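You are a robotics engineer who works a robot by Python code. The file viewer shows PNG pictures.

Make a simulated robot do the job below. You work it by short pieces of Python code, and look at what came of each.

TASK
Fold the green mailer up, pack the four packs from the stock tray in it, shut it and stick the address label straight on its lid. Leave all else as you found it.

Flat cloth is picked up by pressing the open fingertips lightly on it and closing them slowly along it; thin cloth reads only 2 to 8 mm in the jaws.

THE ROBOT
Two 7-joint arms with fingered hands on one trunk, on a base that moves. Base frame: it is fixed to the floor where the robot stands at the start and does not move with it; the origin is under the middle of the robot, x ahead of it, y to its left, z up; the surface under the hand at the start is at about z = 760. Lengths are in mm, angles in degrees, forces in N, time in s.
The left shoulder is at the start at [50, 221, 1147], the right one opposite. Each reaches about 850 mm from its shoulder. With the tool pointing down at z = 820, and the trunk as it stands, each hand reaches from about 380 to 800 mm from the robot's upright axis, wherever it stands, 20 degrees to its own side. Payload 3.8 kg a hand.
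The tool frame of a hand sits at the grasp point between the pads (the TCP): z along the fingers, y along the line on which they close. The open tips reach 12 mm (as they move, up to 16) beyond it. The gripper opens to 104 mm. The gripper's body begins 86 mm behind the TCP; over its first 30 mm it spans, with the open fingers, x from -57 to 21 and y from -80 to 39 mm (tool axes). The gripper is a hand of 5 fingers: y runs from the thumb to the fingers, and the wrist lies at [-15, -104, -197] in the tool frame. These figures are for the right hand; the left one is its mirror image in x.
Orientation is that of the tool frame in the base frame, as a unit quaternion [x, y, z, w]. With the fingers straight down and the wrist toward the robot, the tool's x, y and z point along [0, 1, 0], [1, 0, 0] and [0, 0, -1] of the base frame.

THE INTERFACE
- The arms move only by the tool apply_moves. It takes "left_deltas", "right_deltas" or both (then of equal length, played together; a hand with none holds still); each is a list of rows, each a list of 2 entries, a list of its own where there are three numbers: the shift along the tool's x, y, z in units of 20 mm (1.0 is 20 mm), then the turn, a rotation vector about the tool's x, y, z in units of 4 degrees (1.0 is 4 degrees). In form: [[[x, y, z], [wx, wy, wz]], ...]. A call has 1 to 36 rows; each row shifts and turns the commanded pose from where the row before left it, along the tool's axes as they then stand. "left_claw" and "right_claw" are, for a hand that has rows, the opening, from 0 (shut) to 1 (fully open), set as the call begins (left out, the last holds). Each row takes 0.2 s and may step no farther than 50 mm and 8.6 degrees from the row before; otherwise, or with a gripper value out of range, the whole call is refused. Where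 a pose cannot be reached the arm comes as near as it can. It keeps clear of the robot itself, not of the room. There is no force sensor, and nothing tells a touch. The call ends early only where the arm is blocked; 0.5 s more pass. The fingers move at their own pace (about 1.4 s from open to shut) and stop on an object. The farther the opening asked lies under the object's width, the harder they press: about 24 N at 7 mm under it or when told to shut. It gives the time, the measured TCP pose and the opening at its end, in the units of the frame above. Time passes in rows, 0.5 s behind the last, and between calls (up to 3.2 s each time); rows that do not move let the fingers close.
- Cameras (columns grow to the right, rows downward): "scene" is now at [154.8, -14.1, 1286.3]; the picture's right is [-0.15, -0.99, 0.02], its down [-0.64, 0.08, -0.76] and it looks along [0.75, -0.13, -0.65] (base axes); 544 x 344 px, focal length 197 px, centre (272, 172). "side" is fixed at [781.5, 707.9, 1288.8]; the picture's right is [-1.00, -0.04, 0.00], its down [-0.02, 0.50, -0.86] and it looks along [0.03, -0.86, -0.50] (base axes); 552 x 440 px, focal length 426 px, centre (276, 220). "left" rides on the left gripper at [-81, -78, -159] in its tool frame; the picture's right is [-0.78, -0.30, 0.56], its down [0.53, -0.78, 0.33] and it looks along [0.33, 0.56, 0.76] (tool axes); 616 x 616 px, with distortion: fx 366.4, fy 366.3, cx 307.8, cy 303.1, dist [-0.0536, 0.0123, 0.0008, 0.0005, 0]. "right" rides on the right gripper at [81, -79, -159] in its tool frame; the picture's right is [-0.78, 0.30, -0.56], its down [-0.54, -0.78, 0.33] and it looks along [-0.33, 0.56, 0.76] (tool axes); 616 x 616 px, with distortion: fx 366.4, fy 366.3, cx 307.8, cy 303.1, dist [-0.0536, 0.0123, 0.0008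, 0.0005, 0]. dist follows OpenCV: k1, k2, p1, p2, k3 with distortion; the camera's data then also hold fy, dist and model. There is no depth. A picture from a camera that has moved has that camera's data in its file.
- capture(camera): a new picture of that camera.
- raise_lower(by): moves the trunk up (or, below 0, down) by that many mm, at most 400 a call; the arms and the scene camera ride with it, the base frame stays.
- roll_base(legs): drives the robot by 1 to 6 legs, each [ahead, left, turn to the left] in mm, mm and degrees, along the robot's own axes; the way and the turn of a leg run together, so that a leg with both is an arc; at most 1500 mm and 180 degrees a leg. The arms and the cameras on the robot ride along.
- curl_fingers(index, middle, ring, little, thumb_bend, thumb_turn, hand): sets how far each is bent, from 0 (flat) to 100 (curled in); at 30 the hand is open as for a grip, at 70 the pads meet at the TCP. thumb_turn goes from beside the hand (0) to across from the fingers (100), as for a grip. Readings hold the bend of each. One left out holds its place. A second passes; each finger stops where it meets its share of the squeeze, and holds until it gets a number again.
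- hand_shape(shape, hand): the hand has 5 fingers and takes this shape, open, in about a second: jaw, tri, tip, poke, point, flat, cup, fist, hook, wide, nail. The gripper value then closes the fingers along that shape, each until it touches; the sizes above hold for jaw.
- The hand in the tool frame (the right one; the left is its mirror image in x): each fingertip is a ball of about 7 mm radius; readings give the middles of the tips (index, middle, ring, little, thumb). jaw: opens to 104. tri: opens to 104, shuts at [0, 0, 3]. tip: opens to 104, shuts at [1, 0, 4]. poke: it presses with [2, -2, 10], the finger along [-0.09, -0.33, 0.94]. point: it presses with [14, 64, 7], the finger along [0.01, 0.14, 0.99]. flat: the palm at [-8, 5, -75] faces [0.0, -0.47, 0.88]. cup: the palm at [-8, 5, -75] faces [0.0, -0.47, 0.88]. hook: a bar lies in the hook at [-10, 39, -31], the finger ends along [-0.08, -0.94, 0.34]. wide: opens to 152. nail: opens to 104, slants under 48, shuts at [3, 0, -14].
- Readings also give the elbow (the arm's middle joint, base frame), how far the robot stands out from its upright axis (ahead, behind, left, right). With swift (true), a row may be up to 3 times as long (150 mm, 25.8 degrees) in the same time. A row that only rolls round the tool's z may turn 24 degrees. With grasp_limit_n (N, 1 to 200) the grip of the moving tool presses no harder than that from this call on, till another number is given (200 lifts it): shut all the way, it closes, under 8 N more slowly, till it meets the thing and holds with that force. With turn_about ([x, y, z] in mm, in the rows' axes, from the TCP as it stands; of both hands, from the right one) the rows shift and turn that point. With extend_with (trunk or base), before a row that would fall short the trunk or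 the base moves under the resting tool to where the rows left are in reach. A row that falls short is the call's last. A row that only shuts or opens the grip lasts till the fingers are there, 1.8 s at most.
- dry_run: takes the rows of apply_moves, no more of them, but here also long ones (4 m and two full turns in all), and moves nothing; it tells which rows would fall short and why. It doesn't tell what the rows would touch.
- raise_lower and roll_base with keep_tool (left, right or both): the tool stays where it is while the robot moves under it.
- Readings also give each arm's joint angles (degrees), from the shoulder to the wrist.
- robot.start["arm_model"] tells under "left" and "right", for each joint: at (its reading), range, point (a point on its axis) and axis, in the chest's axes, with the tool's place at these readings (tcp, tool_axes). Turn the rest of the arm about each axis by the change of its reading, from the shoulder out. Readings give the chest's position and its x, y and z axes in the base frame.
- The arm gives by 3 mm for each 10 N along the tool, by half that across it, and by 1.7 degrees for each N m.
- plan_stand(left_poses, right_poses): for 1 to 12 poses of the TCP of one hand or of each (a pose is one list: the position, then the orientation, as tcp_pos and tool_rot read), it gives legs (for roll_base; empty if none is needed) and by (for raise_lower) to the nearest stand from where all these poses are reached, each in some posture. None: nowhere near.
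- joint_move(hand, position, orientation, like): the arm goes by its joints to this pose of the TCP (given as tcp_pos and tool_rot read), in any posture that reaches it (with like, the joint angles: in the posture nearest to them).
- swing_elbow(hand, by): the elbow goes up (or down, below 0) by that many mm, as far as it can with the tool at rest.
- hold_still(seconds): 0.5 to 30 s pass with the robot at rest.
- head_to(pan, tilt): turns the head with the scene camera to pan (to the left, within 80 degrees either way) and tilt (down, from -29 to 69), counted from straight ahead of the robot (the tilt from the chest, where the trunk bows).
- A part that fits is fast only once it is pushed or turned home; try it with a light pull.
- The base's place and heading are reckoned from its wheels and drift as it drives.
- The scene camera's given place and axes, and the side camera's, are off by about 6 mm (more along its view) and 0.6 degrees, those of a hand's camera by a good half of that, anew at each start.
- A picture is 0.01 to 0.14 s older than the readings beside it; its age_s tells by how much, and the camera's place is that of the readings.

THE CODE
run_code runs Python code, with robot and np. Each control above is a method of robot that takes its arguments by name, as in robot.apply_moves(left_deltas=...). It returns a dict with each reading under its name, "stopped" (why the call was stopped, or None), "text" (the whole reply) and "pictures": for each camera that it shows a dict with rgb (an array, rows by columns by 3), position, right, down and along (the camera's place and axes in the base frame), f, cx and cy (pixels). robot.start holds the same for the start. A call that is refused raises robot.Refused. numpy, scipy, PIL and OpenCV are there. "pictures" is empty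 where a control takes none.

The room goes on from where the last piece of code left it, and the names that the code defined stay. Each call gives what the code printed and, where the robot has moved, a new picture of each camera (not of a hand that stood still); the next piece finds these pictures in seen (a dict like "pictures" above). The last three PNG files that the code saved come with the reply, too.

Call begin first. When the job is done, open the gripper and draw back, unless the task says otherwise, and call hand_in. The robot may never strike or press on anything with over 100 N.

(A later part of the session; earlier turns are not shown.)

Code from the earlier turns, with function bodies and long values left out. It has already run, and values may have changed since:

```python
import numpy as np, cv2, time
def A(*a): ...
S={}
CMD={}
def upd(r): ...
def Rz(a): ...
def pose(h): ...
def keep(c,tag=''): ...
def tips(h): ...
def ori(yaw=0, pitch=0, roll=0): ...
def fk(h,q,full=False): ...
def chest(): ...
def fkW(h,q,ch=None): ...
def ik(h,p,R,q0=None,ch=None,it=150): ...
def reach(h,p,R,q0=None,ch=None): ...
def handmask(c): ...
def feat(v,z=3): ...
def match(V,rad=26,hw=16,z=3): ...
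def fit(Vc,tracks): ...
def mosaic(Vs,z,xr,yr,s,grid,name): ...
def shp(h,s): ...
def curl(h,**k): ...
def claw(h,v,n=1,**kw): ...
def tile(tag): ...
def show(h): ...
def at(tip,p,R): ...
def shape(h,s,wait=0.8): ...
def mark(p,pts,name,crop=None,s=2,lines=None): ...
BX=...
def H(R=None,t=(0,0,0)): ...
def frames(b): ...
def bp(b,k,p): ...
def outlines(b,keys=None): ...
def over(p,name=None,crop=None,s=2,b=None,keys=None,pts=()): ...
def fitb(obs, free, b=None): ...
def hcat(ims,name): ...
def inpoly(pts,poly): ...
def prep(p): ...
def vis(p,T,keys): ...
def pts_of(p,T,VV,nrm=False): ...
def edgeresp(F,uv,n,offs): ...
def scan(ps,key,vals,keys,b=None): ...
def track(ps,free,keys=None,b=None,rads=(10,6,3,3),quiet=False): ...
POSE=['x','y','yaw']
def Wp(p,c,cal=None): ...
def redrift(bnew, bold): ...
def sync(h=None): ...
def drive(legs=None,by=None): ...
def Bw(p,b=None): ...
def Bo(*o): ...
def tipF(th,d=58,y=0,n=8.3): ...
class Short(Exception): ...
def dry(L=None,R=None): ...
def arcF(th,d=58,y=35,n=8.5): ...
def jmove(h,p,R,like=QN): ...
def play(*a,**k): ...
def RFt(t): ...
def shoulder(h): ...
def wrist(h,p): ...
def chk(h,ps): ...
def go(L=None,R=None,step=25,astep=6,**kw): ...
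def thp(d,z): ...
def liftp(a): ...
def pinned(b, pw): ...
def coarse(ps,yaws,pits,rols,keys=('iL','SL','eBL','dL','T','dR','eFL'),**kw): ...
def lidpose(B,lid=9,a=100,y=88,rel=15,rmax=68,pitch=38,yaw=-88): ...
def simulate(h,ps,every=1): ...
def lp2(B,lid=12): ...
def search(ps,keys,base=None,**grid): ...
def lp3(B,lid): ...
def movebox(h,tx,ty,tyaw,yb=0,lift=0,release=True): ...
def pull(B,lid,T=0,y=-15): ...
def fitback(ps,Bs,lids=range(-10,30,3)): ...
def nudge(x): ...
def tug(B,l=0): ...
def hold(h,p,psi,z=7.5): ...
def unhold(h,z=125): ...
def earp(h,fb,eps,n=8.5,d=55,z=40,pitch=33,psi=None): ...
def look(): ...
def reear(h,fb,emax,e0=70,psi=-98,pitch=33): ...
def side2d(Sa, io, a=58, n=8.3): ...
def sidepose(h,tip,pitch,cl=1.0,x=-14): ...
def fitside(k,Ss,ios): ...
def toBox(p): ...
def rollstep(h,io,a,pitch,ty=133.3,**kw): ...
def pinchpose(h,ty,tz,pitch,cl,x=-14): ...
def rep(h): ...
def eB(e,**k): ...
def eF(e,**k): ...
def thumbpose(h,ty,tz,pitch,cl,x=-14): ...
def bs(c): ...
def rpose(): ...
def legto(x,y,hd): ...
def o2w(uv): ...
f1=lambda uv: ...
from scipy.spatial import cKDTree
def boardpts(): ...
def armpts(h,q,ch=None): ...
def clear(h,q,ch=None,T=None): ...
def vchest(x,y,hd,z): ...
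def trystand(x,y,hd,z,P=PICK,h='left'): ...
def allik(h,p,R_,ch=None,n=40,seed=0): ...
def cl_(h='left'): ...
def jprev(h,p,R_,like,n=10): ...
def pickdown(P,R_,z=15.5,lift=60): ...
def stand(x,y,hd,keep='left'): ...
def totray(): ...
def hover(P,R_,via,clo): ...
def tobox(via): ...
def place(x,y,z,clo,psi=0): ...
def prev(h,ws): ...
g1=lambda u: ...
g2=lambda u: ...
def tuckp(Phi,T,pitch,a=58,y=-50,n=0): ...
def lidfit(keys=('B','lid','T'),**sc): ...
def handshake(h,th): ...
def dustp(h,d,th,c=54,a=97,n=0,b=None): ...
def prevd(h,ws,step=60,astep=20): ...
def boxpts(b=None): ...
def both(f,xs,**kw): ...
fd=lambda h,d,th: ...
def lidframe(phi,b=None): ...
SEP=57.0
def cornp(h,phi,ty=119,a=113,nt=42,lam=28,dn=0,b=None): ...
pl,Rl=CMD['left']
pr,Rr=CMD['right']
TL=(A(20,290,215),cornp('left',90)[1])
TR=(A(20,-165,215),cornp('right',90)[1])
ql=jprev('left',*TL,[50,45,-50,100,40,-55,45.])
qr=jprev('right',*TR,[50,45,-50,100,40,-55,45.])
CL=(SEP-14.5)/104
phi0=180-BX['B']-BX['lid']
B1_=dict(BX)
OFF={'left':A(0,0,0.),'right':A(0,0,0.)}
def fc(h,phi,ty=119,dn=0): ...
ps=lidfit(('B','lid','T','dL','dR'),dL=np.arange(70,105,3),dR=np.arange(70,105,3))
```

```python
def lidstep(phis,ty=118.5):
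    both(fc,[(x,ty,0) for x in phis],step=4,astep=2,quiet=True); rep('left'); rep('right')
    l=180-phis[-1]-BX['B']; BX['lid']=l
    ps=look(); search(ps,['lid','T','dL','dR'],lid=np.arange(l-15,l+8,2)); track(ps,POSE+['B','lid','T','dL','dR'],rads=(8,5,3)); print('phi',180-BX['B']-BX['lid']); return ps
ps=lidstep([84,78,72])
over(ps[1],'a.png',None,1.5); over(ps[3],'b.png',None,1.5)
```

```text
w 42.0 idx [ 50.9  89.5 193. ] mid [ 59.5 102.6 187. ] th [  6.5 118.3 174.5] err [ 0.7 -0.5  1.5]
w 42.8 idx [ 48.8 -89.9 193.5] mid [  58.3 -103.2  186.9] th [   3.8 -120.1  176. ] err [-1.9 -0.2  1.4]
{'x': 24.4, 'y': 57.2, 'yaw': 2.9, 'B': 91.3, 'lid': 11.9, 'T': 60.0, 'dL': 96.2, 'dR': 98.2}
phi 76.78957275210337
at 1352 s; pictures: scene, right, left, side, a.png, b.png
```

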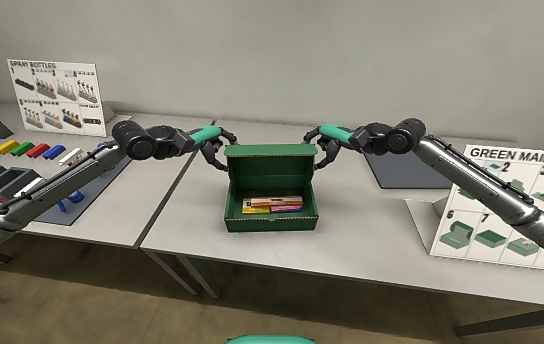

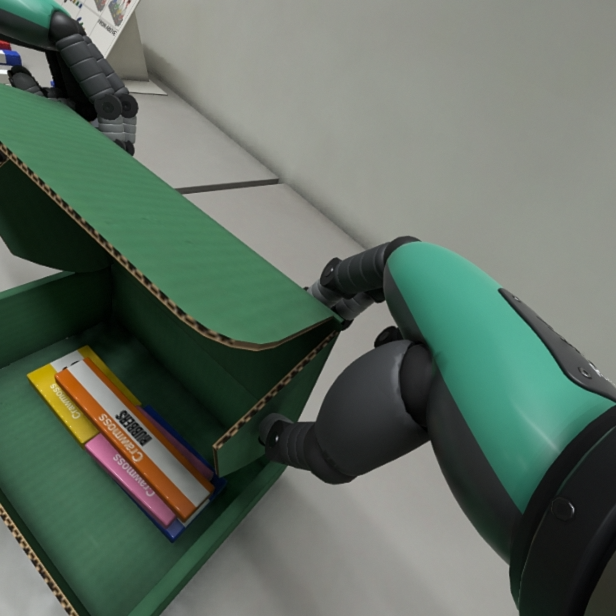

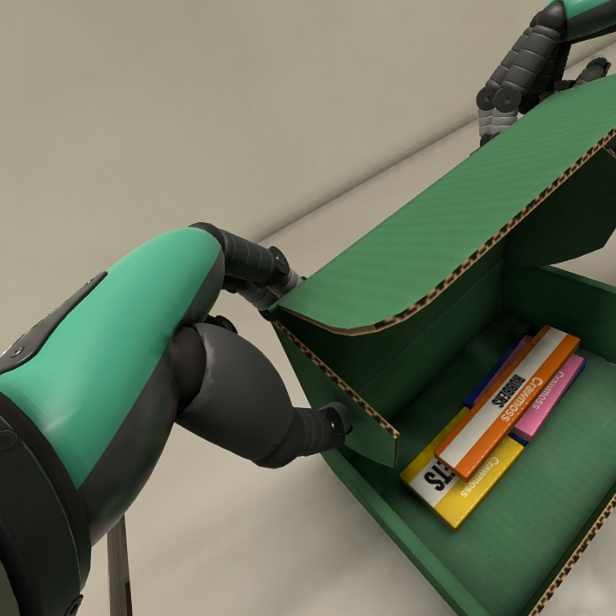

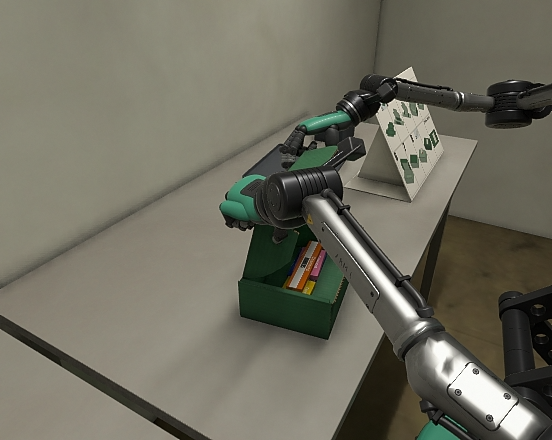

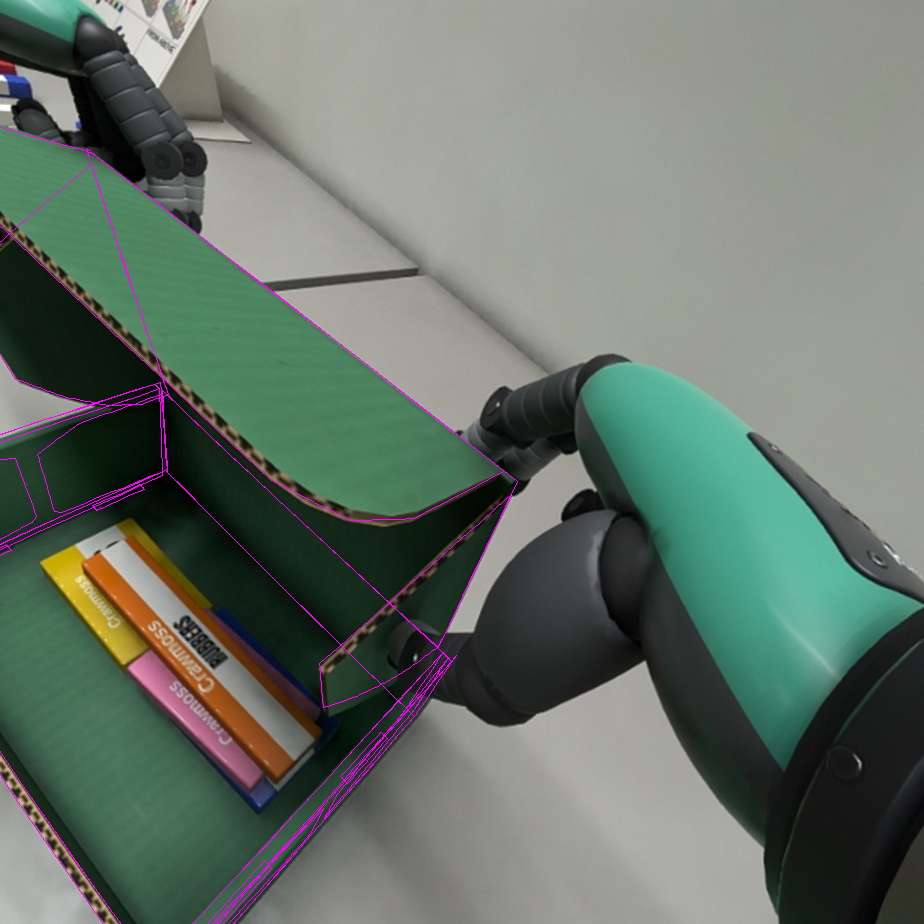

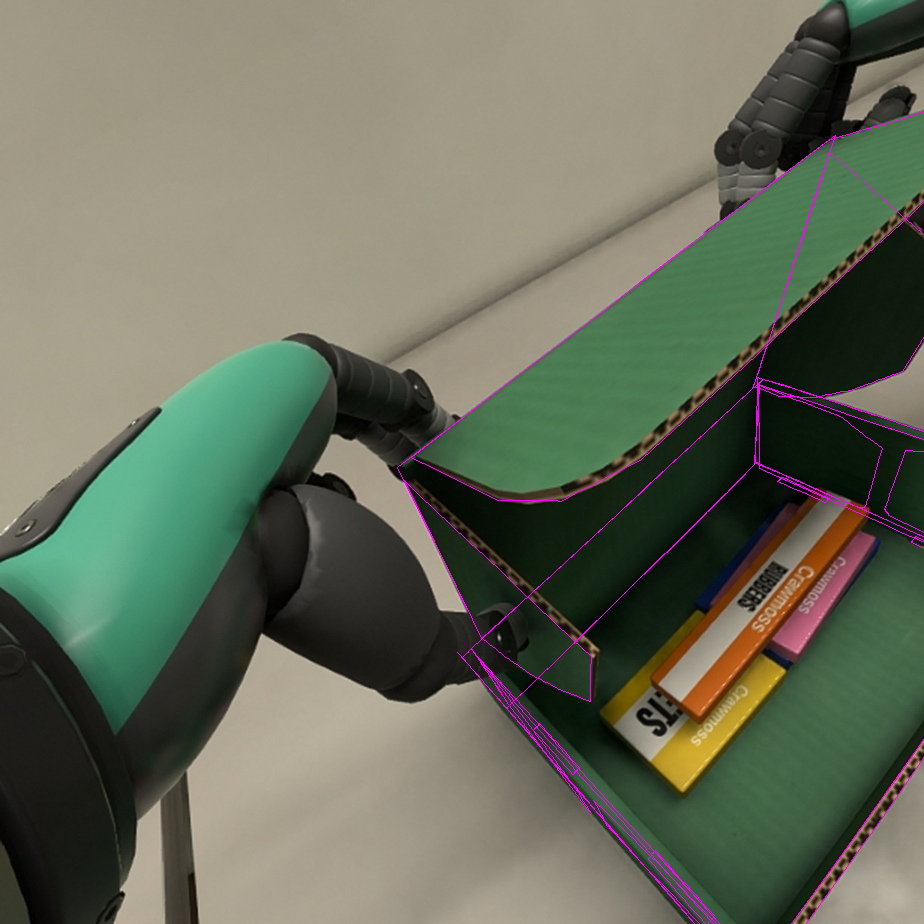

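```python
ps=lidstep([66,60,54],ty=119)
over(ps[1],'a.png',None,1.5); over(ps[3],'b.png',None,1.5)
```

```text
w 43.3 idx [ 27.3  89.2 179.6] mid [ 36.1 102.7 174.7] th [-12.8 117.3 145.5] err [-1.6 -1.5  1. ]
w 40.2 idx [ 27.5 -89.5 177.1] mid [  38.3 -103.7  174.3] th [ -10.7 -120.4  145.1] err [-1.4 -0.7  0.2]
{'x': 20.9, 'y': 57.5, 'yaw': 2.9, 'B': 90.5, 'lid': 29.9, 'T': 59.5, 'dL': 100.6, 'dR': 97.0}
phi 59.51633985802465
at 1355 s; pictures: scene, right, left, side, a.png, b.png
```

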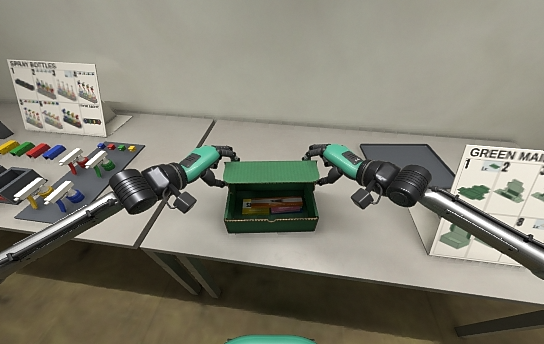

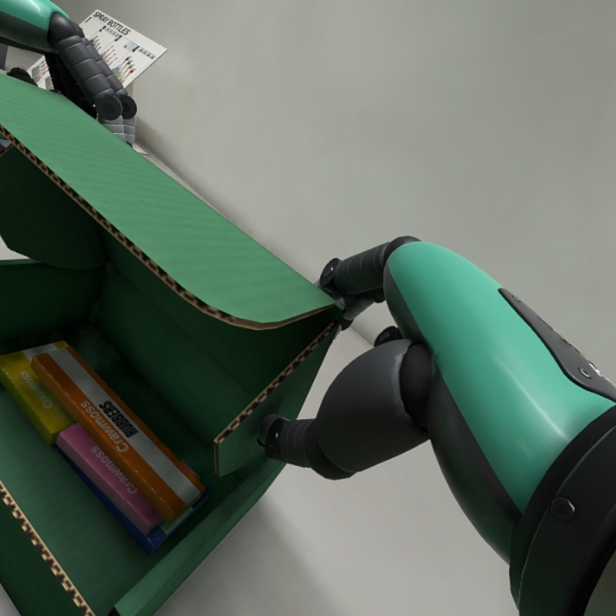

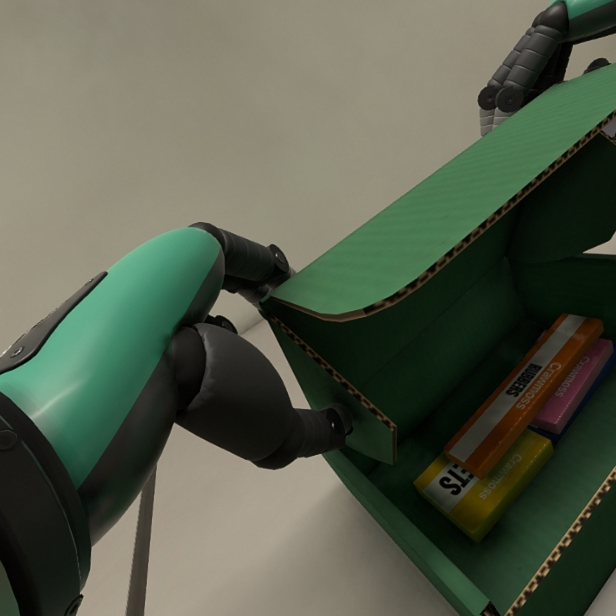

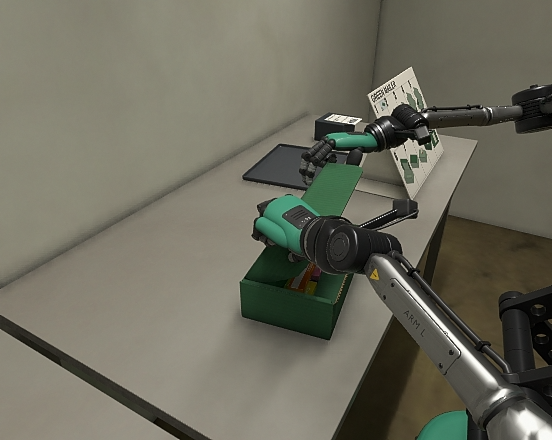

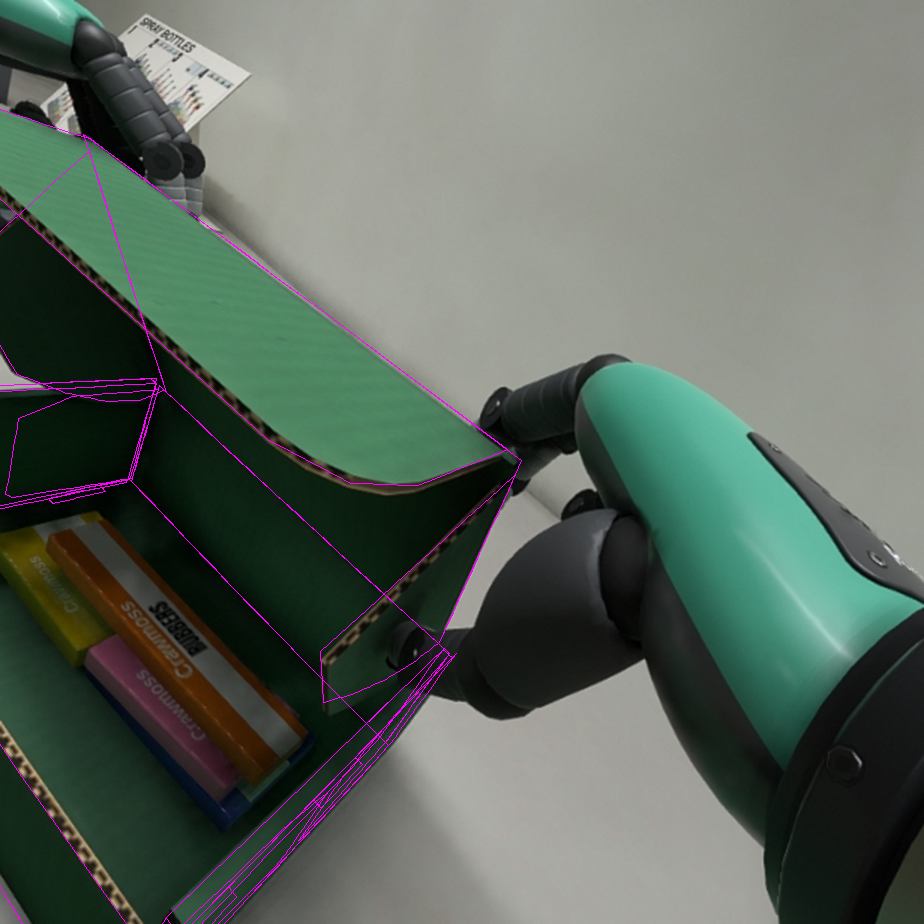

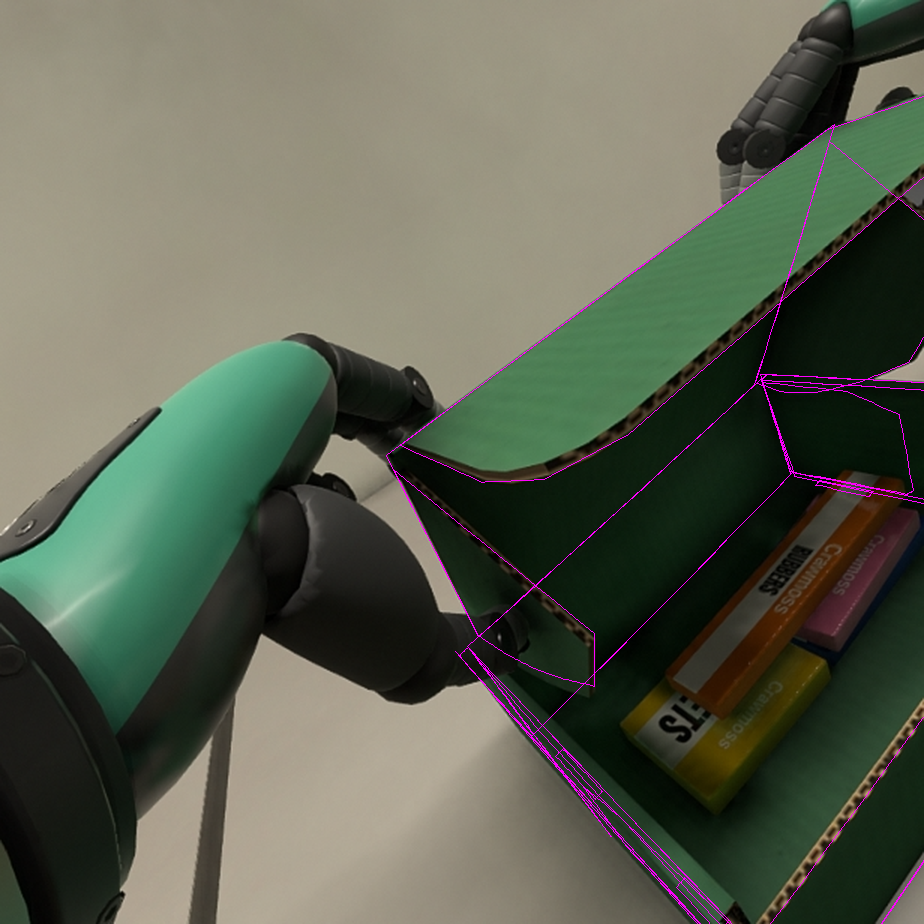

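```python
ps=lidstep([48,42],ty=120)
ps=lidstep([37,32],ty=120.5); cl_(); cl_('right')
over(ps[1],'a.png',None,1.5); over(ps[3],'b.png',None,1.5); over(ps[0],'c.png',(200,130,420,360),4)
```

```text
w 43.2 idx [ 12.1  90.6 163.5] mid [ 21.7 104.2 160.7] th [-19.6 119.1 123.6] err [-1.  -0.4 -0. ]
w 42.9 idx [ 13.4 -91.  161.9] mid [  24.6 -105.1  161.5] th [ -18.3 -121.1  122.7] err [-0.1 -0.6  0.3]
{'x': 22.2, 'y': 57.4, 'yaw': 3.4, 'B': 91.4, 'lid': 42.4, 'T': 56.8, 'dL': 97.0, 'dR': 97.5}
phi 46.2147156055858
w 42.4 idx [ -2.4  90.8 148.1] mid [  7.8 105.7 148.1] th [-26.4 120.8 104.5] err [-1.5  0.5  1.2]
w 43.5 idx [ -2.6 -91.1 145.1] mid [   8.4 -105.3  146.6] th [ -26.6 -122.1  100.8] err [-0.9 -0.5 -1. ]
{'x': 22.0, 'y': 57.6, 'yaw': 3.3, 'B': 91.7, 'lid': 52.6, 'T': 57.2, 'dL': 96.0, 'dR': 97.4}
phi 35.69216559635402
 q [ -5  45 -19 123   2  -3  31] el [-461.  465.  187.] clear (545, 'knuckle') err [-1.5  0.4  1.2]
 q [  2  50 -25 119  21   0  18] el [-414. -390.  202.] clear (161, 'wrist') err [-0.9 -0.5 -1. ]
at 1359 s; pictures: scene, right, left, side, a.png, b.png, c.png
```

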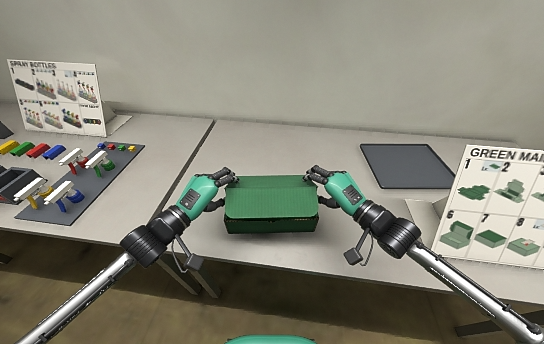

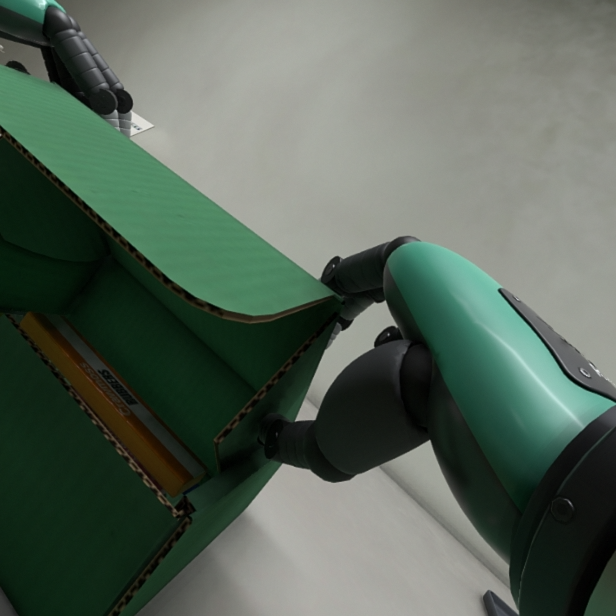

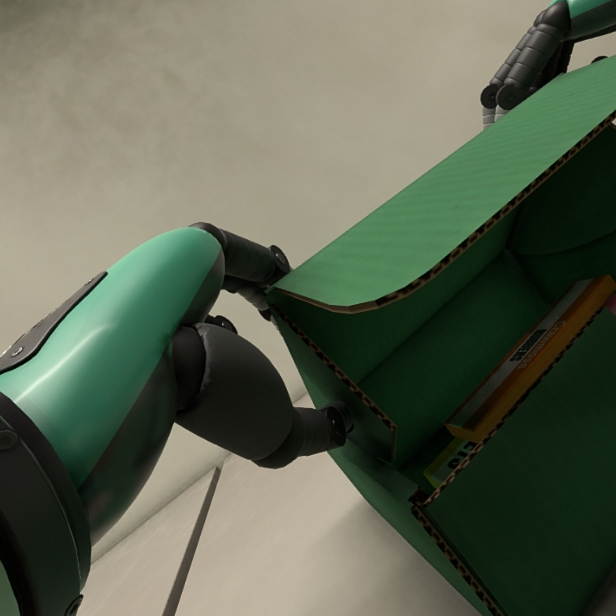

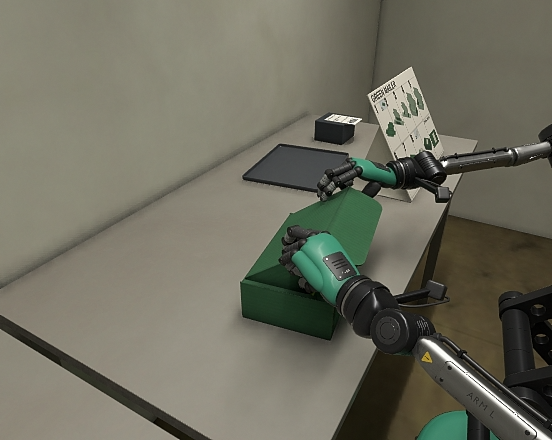

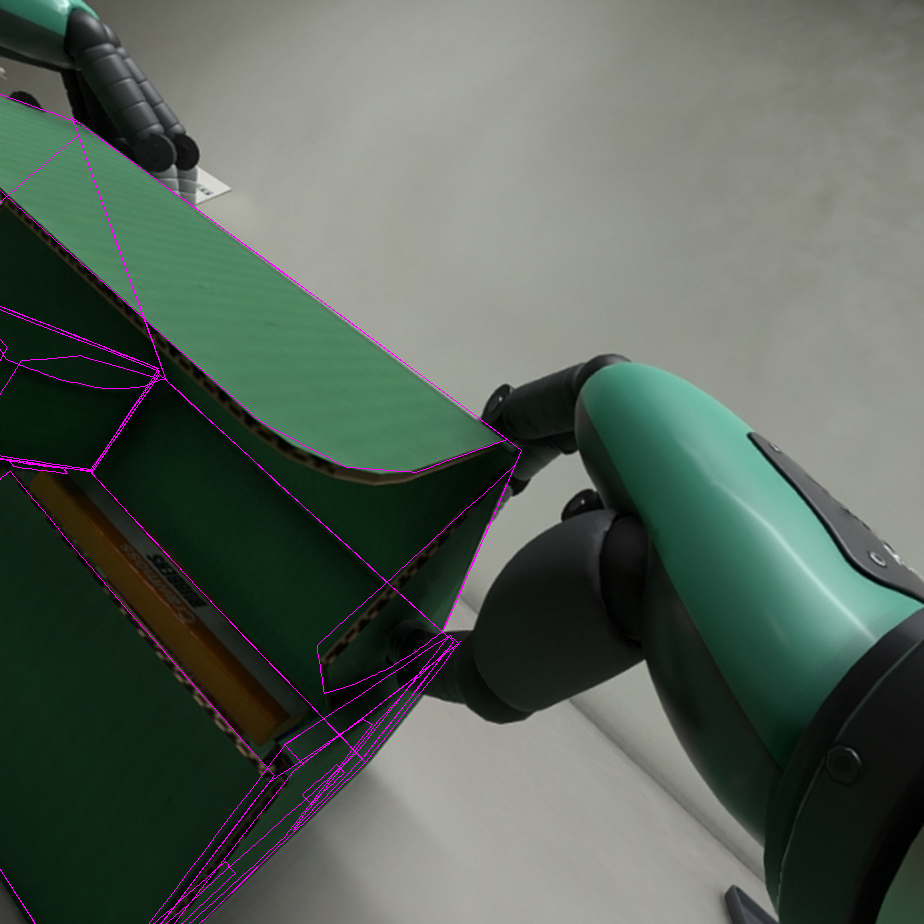

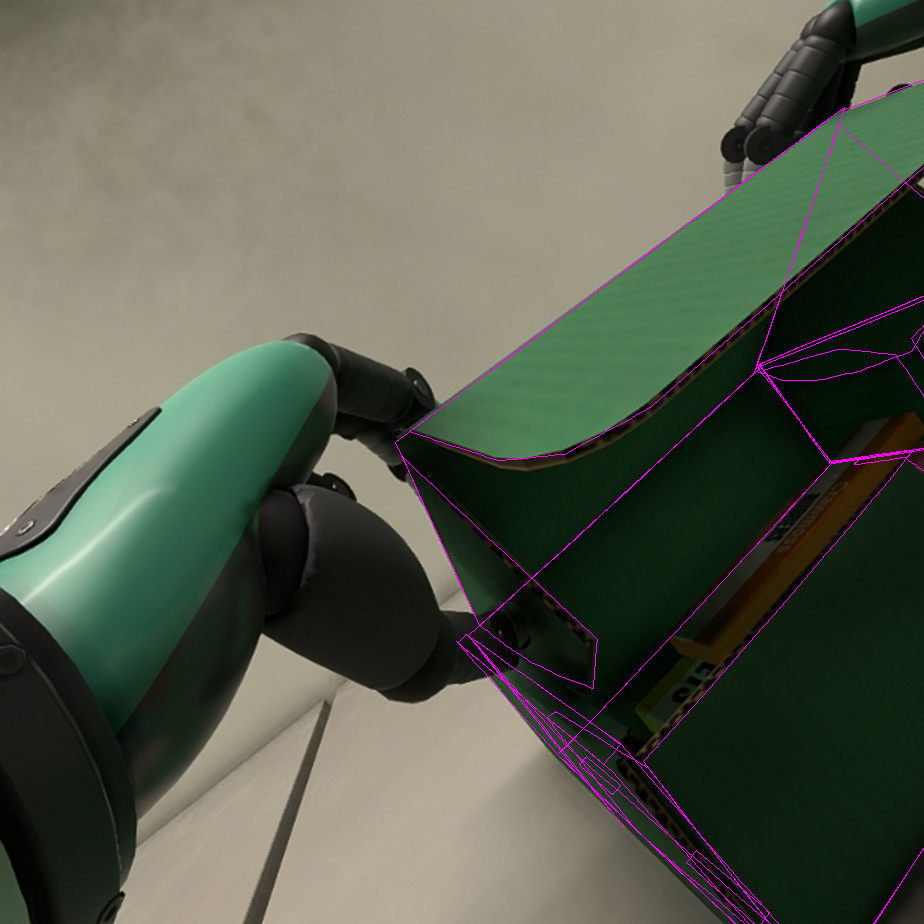

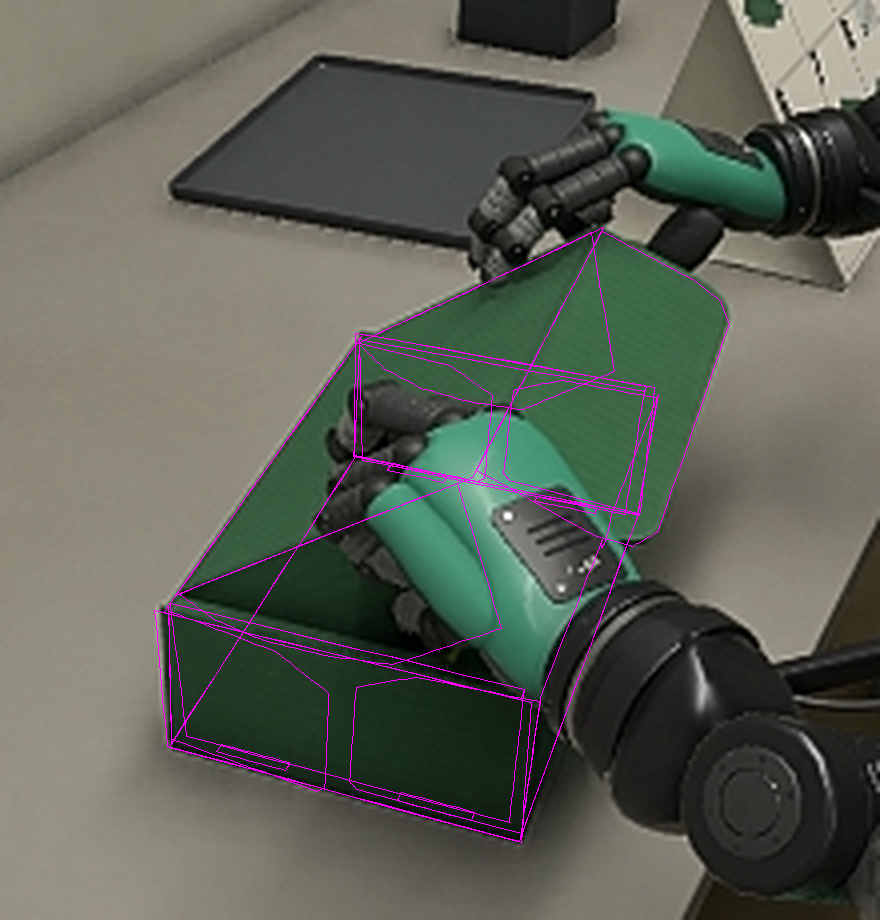

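```python
both(fc,[(32,128,0)],step=3,quiet=True); rep('left'); rep('right')
ps=look(); track(ps,POSE+['B','lid','T','dL','dR'],rads=(6,4,3))
p,R_=CMD['right']; Z=Rz(BX['yaw'])
go(R=[(p+Z@A(3,-8,6),R_),(p+Z@A(10,-40,35),R_)],step=8,quiet=True)
ps=look(); track(ps,POSE+['B','lid','T','dL','dR'],rads=(6,4,3)); XT=cKDTree(boxpts()); print('phi',180-BX['B']-BX['lid'])
def tuckc(phi,T,aT=48,aL=110,y=-15,dn=0,b=None,r=7.5):
    c=dict(b or BX); c.update(lid=180-phi-c['B'],T=T)
    Pt=toBox(bp(c,'T',(aT,y,-r))); Pf=toBox(bp(c,'lid',(aL,y,-r-dn))); v=Pf-Pt; sep=np.hypot(v[0],v[2]); pitch=np.degrees(np.arctan2(v[2],v[0]))
    return at(A(0,0,3.5),Bw((Pt+Pf)/2),Bo(0,pitch)),(sep-14.5)/104,pitch
for T in (56,70,85,100,106): print(T,tuckc(35,T)[1:],toBox(tuckc(35,T)[0][0]))
w,cl,_=tuckc(35,54); ws=[(Bw((-30,-150,215)),Bo(15,15)),(w[0]+A(0,0,60),w[1]),w]; prevd('right',ws); prev('right',ws); dry(R=ws)
```

```text
w 42.3 idx [ -2.5  97.2 148.2] mid [  7.7 112.2 148.3] th [-26.7 126.4 104.3] err [-1.6 -0.4  1.3]
w 44.0 idx [ -1.8 -97.7 145. ] mid [   9.1 -111.9  146.5] th [ -25.4 -128.1  101.6] err [-0.5  0.7 -1.1]
{'x': 20.4, 'y': 57.3, 'yaw': 3.4, 'B': 91.1, 'lid': 52.9, 'T': 56.8, 'dL': 91.1, 'dR': 93.8}
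{'x': 19.9, 'y': 57.5, 'yaw': 2.8, 'B': 91.1, 'lid': 52.7, 'T': 58.5, 'dL': 91.9, 'dR': 92.3}
phi 36.124704927182464
56 (np.float64(0.7179550323012571), np.float64(-6.094964722056618)) [-51.8 -15.  156.7]
70 (np.float64(0.6759831364519299), np.float64(1.162673138849558)) [-50.3 -15.  151.2]
85 (np.float64(0.6175647955044071), np.float64(8.975206973986001)) [-47.3 -15.  145.8]
100 (np.float64(0.5462207397992922), np.float64(16.846890563151455)) [-43.  -15.  141.5]
106 (np.float64(0.5143322823862159), np.float64(20.019453352187043)) [-41.  -15.  140.2]
right board (145, 'elbow', [-31.0, 40.0, 158.0]) box (25, 'knuckle', [-31.0, 40.0, 158.0]) end q [  58   24  -58  117   32 -104   64] e 0
[ -3. -94. 215.] e 0 [ 31  50 -24 136  35 -76  36] el [-321. -390.  234.] (212, 'elbow') (89, 'thumb')
[-31.  40. 218.] e 0 [  64   21  -54  117   37 -112   63] el [-184. -255.  262.] (147, 'elbow') (82, 'knuckle')
[-31.  40. 158.] e 0 [  58   24  -58  117   32 -104   64] el [-203. -268.  239.] (145, 'elbow') (25, 'knuckle')
every row is in reach
at 1362 s; pictures: scene, right, left, side
```

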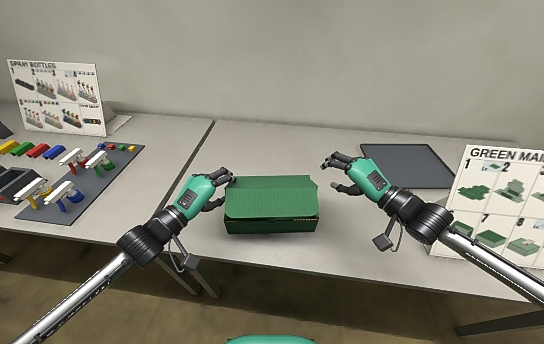

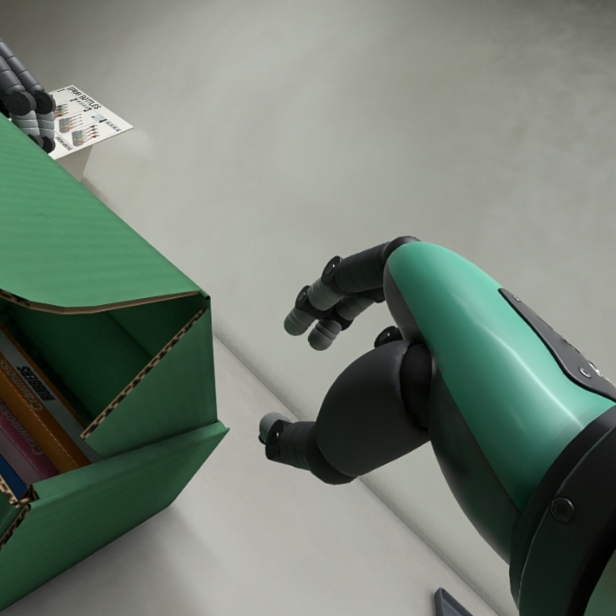

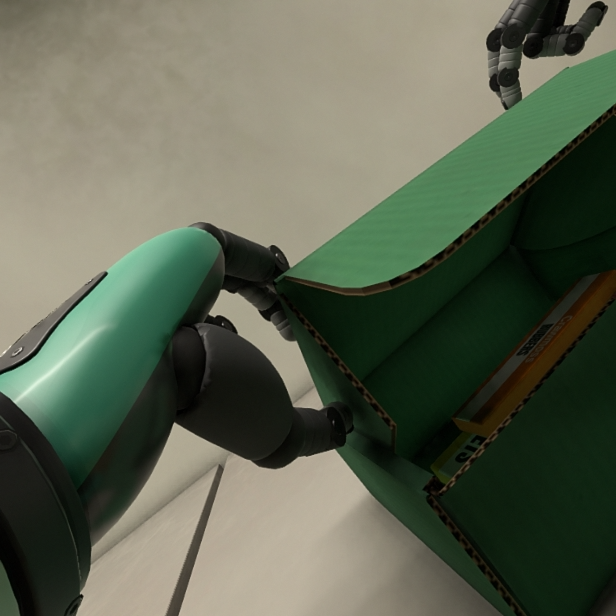

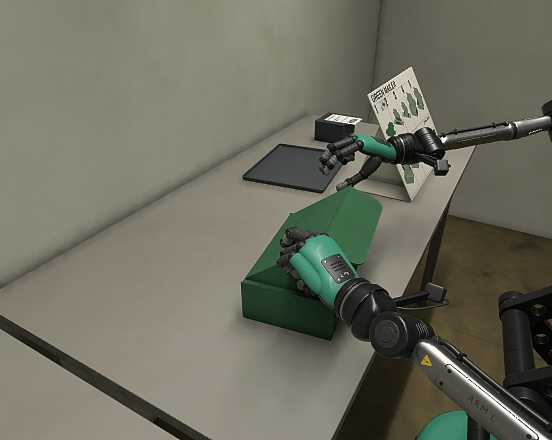

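```python
w,cl,_=tuckc(36,53)
go(R=[(Bw((-30,-150,215)),Bo(15,15)),(w[0]+A(0,0,45),Bo(0,2))],rc=cl,quiet=True); cl_('right')
go(R=[(w[0]+A(0,0,10),w[1])],step=10,quiet=True); e0=pose('right')[0]-CMD['right'][0]; print(e0)
go(R=[(w[0]-e0,w[1])],step=4,quiet=True); rep('right')
p,R_=CMD['left']
go(L=[(p+Z@A(3,6,6),R_),(p+Z@A(10,35,35),R_)],step=8,quiet=True)
ps=look(); track(ps,POSE+['B','lid','T','dL','dR'],rads=(6,4,3)); print('phi',180-BX['B']-BX['lid']); XT=cKDTree(boxpts())
def stopp(x,z=58,y=-8): return at(A(-4.3,0,3.5),Bw((x,y,z)),Bo(-85,0))
ws=[(Bw((30,215,215)),Bo(-50,20)),(Bw((125,120,150)),Bo(-85,0)),stopp(115,110),stopp(105)]
prevd('left',ws); prev('left',ws); dry(L=ws)
```

```text
q [  51   18  -50  124   17 -111   56] el [-215. -243.  210.] clear (158, 'elbow') err [-1.  -0.6 -0.2]
[-0.9 -1.  -2.2]
w 72.9 idx [ -7.   -6.1 151.3] mid [ -7.4 -24.1 151.6] th [-96.  -14.5 164.5] err [-0.8 -1.  -1.7]
{'x': 19.1, 'y': 58.2, 'yaw': 3.2, 'B': 90.8, 'lid': 53.6, 'T': 57.5, 'dL': 95.7, 'dR': 81.4}
phi 35.53443383906599
left board (394, 'knuckle', [129.0, 57.0, 62.0]) box (28, 'thumb', [129.0, 57.0, 62.0]) end q [  91   12 -109   46  136  -51  -68] e 0
[ 37. 275. 215.] e 0 [ 99  79 -98 111 114 -31 -32] el [-359.  549.  401.] (630, 'knuckle') (149, 'knuckle')
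[137. 185. 150.] e 0 [ 94  30 -96  54 127 -66 -68] el [-173.  392.  387.] (519, 'knuckle') (116, 'knuckle')
[139.  57. 114.] e 0 [ 91  13 -97  46 125 -58 -62] el [-150.  310.  368.] (400, 'knuckle') (76, 'thumb')
[129.  57.  62.] e 0 [ 86  13 -98  46 124 -54 -64] el [-154.  308.  343.] (394, 'knuckle') (28, 'thumb')
every row is in reach
at 1369 s; pictures: scene, right, left, side
```

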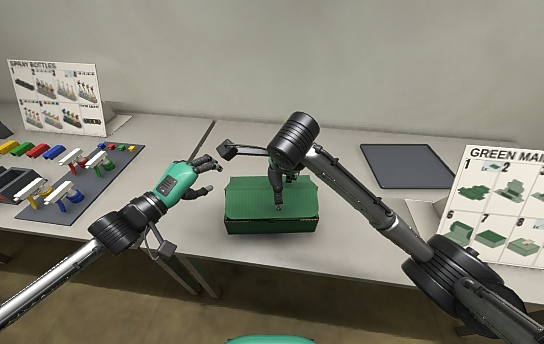

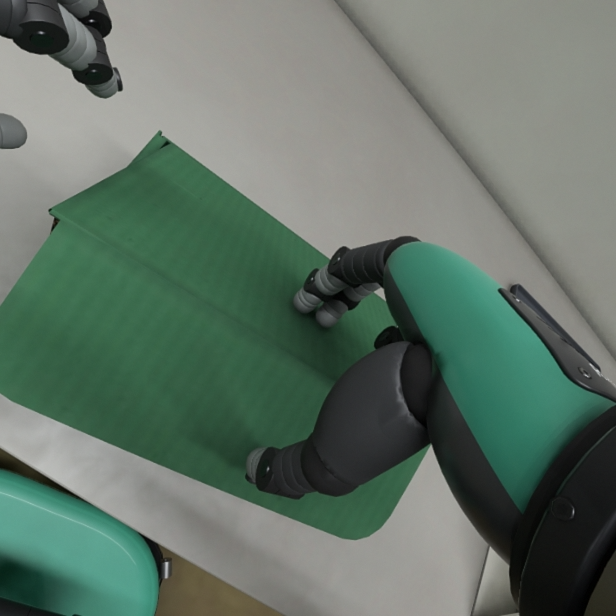

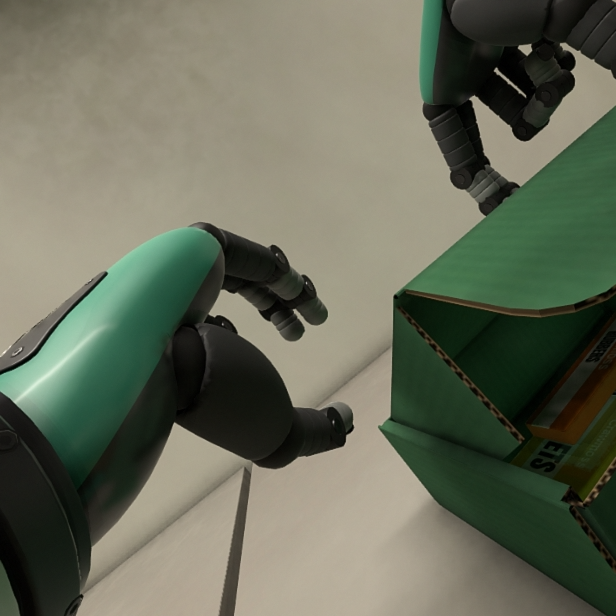

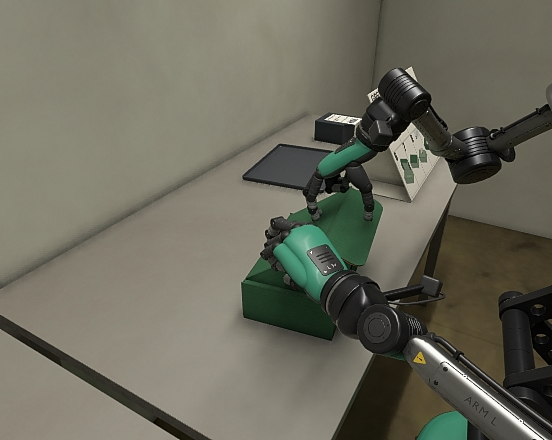

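```python
go(L=ws[:2],lc=0.85,quiet=True); cl_()
go(L=ws[2:],step=15,quiet=True); e0=pose('left')[0]-CMD['left'][0]; rep('left')
w=stopp(88); go(L=[(w[0]-e0,w[1])],step=4,quiet=True); rep('left'); cl_()
ps=look(); track(ps,POSE+['B','lid','T'],rads=(6,4,3)); print('phi',180-BX['B']-BX['lid']); rep('right')
over(ps[0],'c.png',(200,130,420,360),4)
```

```text
q [ 73  23 -48  54  86 -84 -63] el [-181.  367.  310.] clear (518, 'knuckle') err [ 0.4 -1.1  1.3]
w 89.5 idx [101.4 -60.4  58.3] mid [118.5 -59.2  58.6] th [102.2  42.6  58.8] err [-3.  -1.1  0.5]
w 89.5 idx [ 88.  -58.8  56.7] mid [105.1 -57.6  57.1] th [88.8 44.2 57.3] err [-2.4 -0.6 -0.5]
 q [ 66  12 -54  54  80 -70 -57] el [-181.  308.  264.] clear (390, 'knuckle') err [-2.4 -0.7 -0.5]
{'x': 17.8, 'y': 58.7, 'yaw': 3.2, 'B': 89.6, 'lid': 54.6, 'T': 54.9}
phi 35.787013513407835
w 72.7 idx [ -4.9  -7.3 151. ] mid [ -5.2 -25.  151.4] th [-93.9 -15.2 164.4] err [-0.6 -1.  -1.9]
at 1377 s; pictures: scene, left, side, c.png
```

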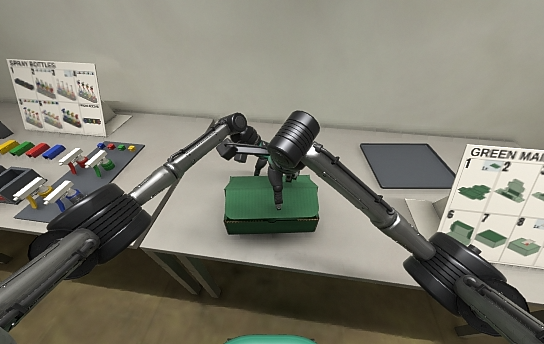

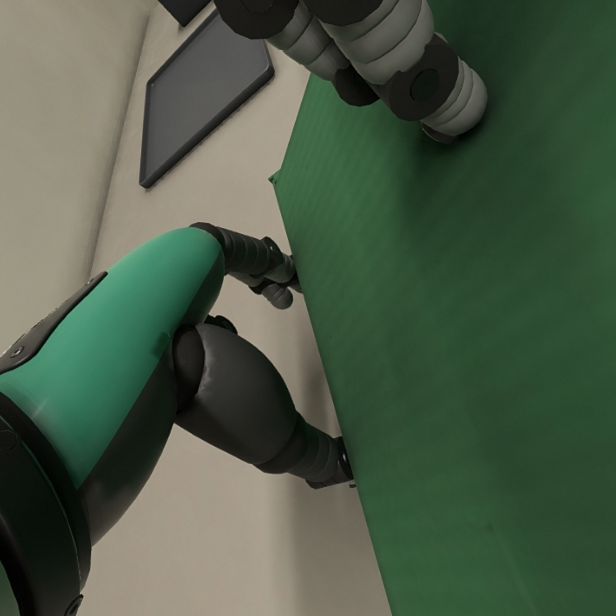

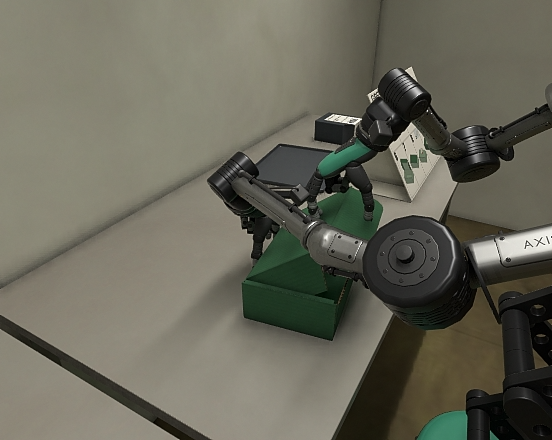

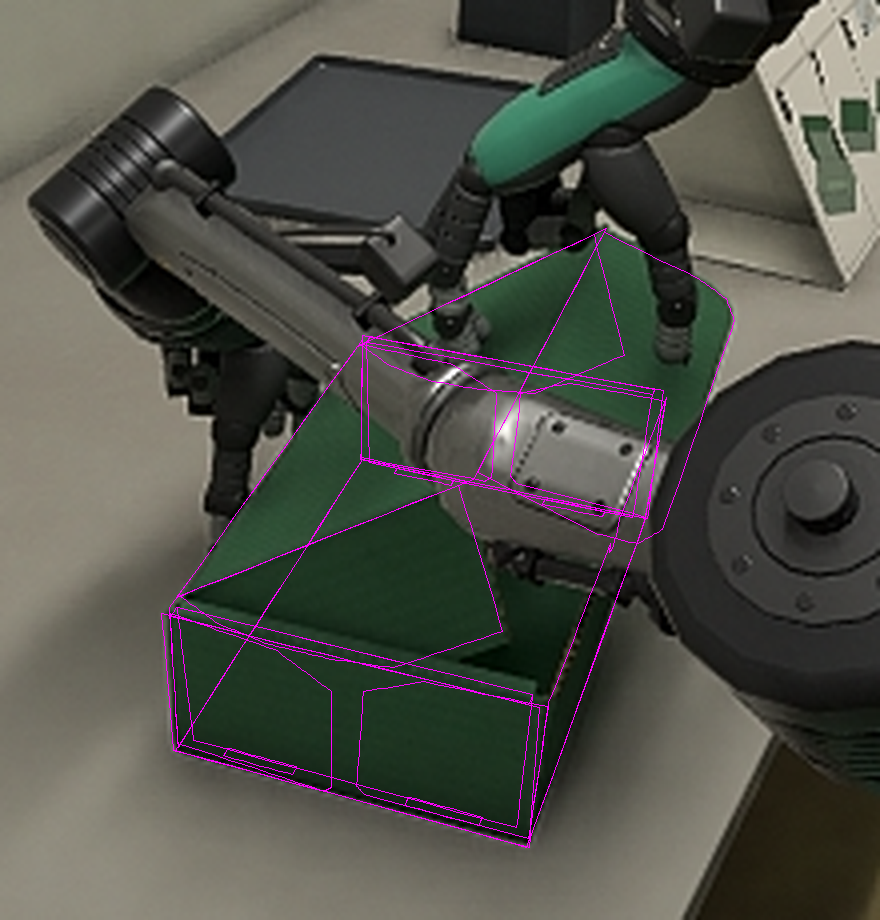

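```python
r=upd(robot.swing_elbow(hand='left',by=130)); cl_(); rep('left')
B2_=dict(BX); EO=pose('right')[0]-CMD['right'][0]
def tuckd(phi,T,aT=44,y=-15,sep=87.2,r=7.0,b=None):
    c=dict(b or B2_); c.update(lid=180-phi-c['B'],T=T)
    Pt=toBox(bp(c,'T',(aT,y,-r))); aa=np.arange(20,140,0.25); F=np.array([toBox(bp(c,'lid',(a,y,-7.6))) for a in (0,100)])
    Pf=F[0]+np.outer(aa/100,F[1]-F[0]); i=np.argmin(abs(np.linalg.norm(Pf-Pt,axis=1)-sep)); v=Pf[i]-Pt
    w=at(A(0,0,3.5),Bw((Pt+Pf[i])/2),Bo(0,np.degrees(np.arctan2(v[2],v[0])))); return (w[0]-EO,w[1])
def tuckstep(xs):
    go(R=[tuckd(*x) for x in xs],step=4,astep=2,quiet=True); rep('right')
    phi,T=xs[-1][:2]; l=180-phi-BX['B']; BX.update(lid=l,T=T)
    ps=look(); search(ps,['lid','T'],lid=np.arange(l-8,l+9,2),T=np.arange(T-21,T+10,3)); track(ps,POSE+['B','lid','T'],rads=(6,4,3)); print('phi %.1f'%(180-BX['B']-BX['lid']),'tip',toBox(bp(BX,'T',(72,0,-1.25)))); return ps
ps=tuckstep([(36,62),(36,72),(36,84)])
over(ps[0],'c.png',(200,130,420,360),4); over(ps[1],'b.png',None,1.5)
```

```text
q [  98   12 -125   54  154  -44  -72] el [-150.  309.  393.] clear (390, 'knuckle') err [-2.9 -0.7 -0.6]
w 89.5 idx [ 88.7 -59.4  56.6] mid [105.8 -58.1  57. ] th [89.5 43.7 57.2] err [-3.  -0.5 -0.6]
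w 76.6 idx [  7.6  -4.  145.5] mid [  8.  -21.2 144.2] th [-84.  -14.7 146.4] err [-0.9  0.4  1.9]
{'x': 17.9, 'y': 58.0, 'yaw': 3.3, 'B': 89.8, 'lid': 54.7, 'T': 75.6}
phi 35.5 tip [-102.3    0.   124. ]
at 1381 s; pictures: scene, right, side, c.png, b.png
```

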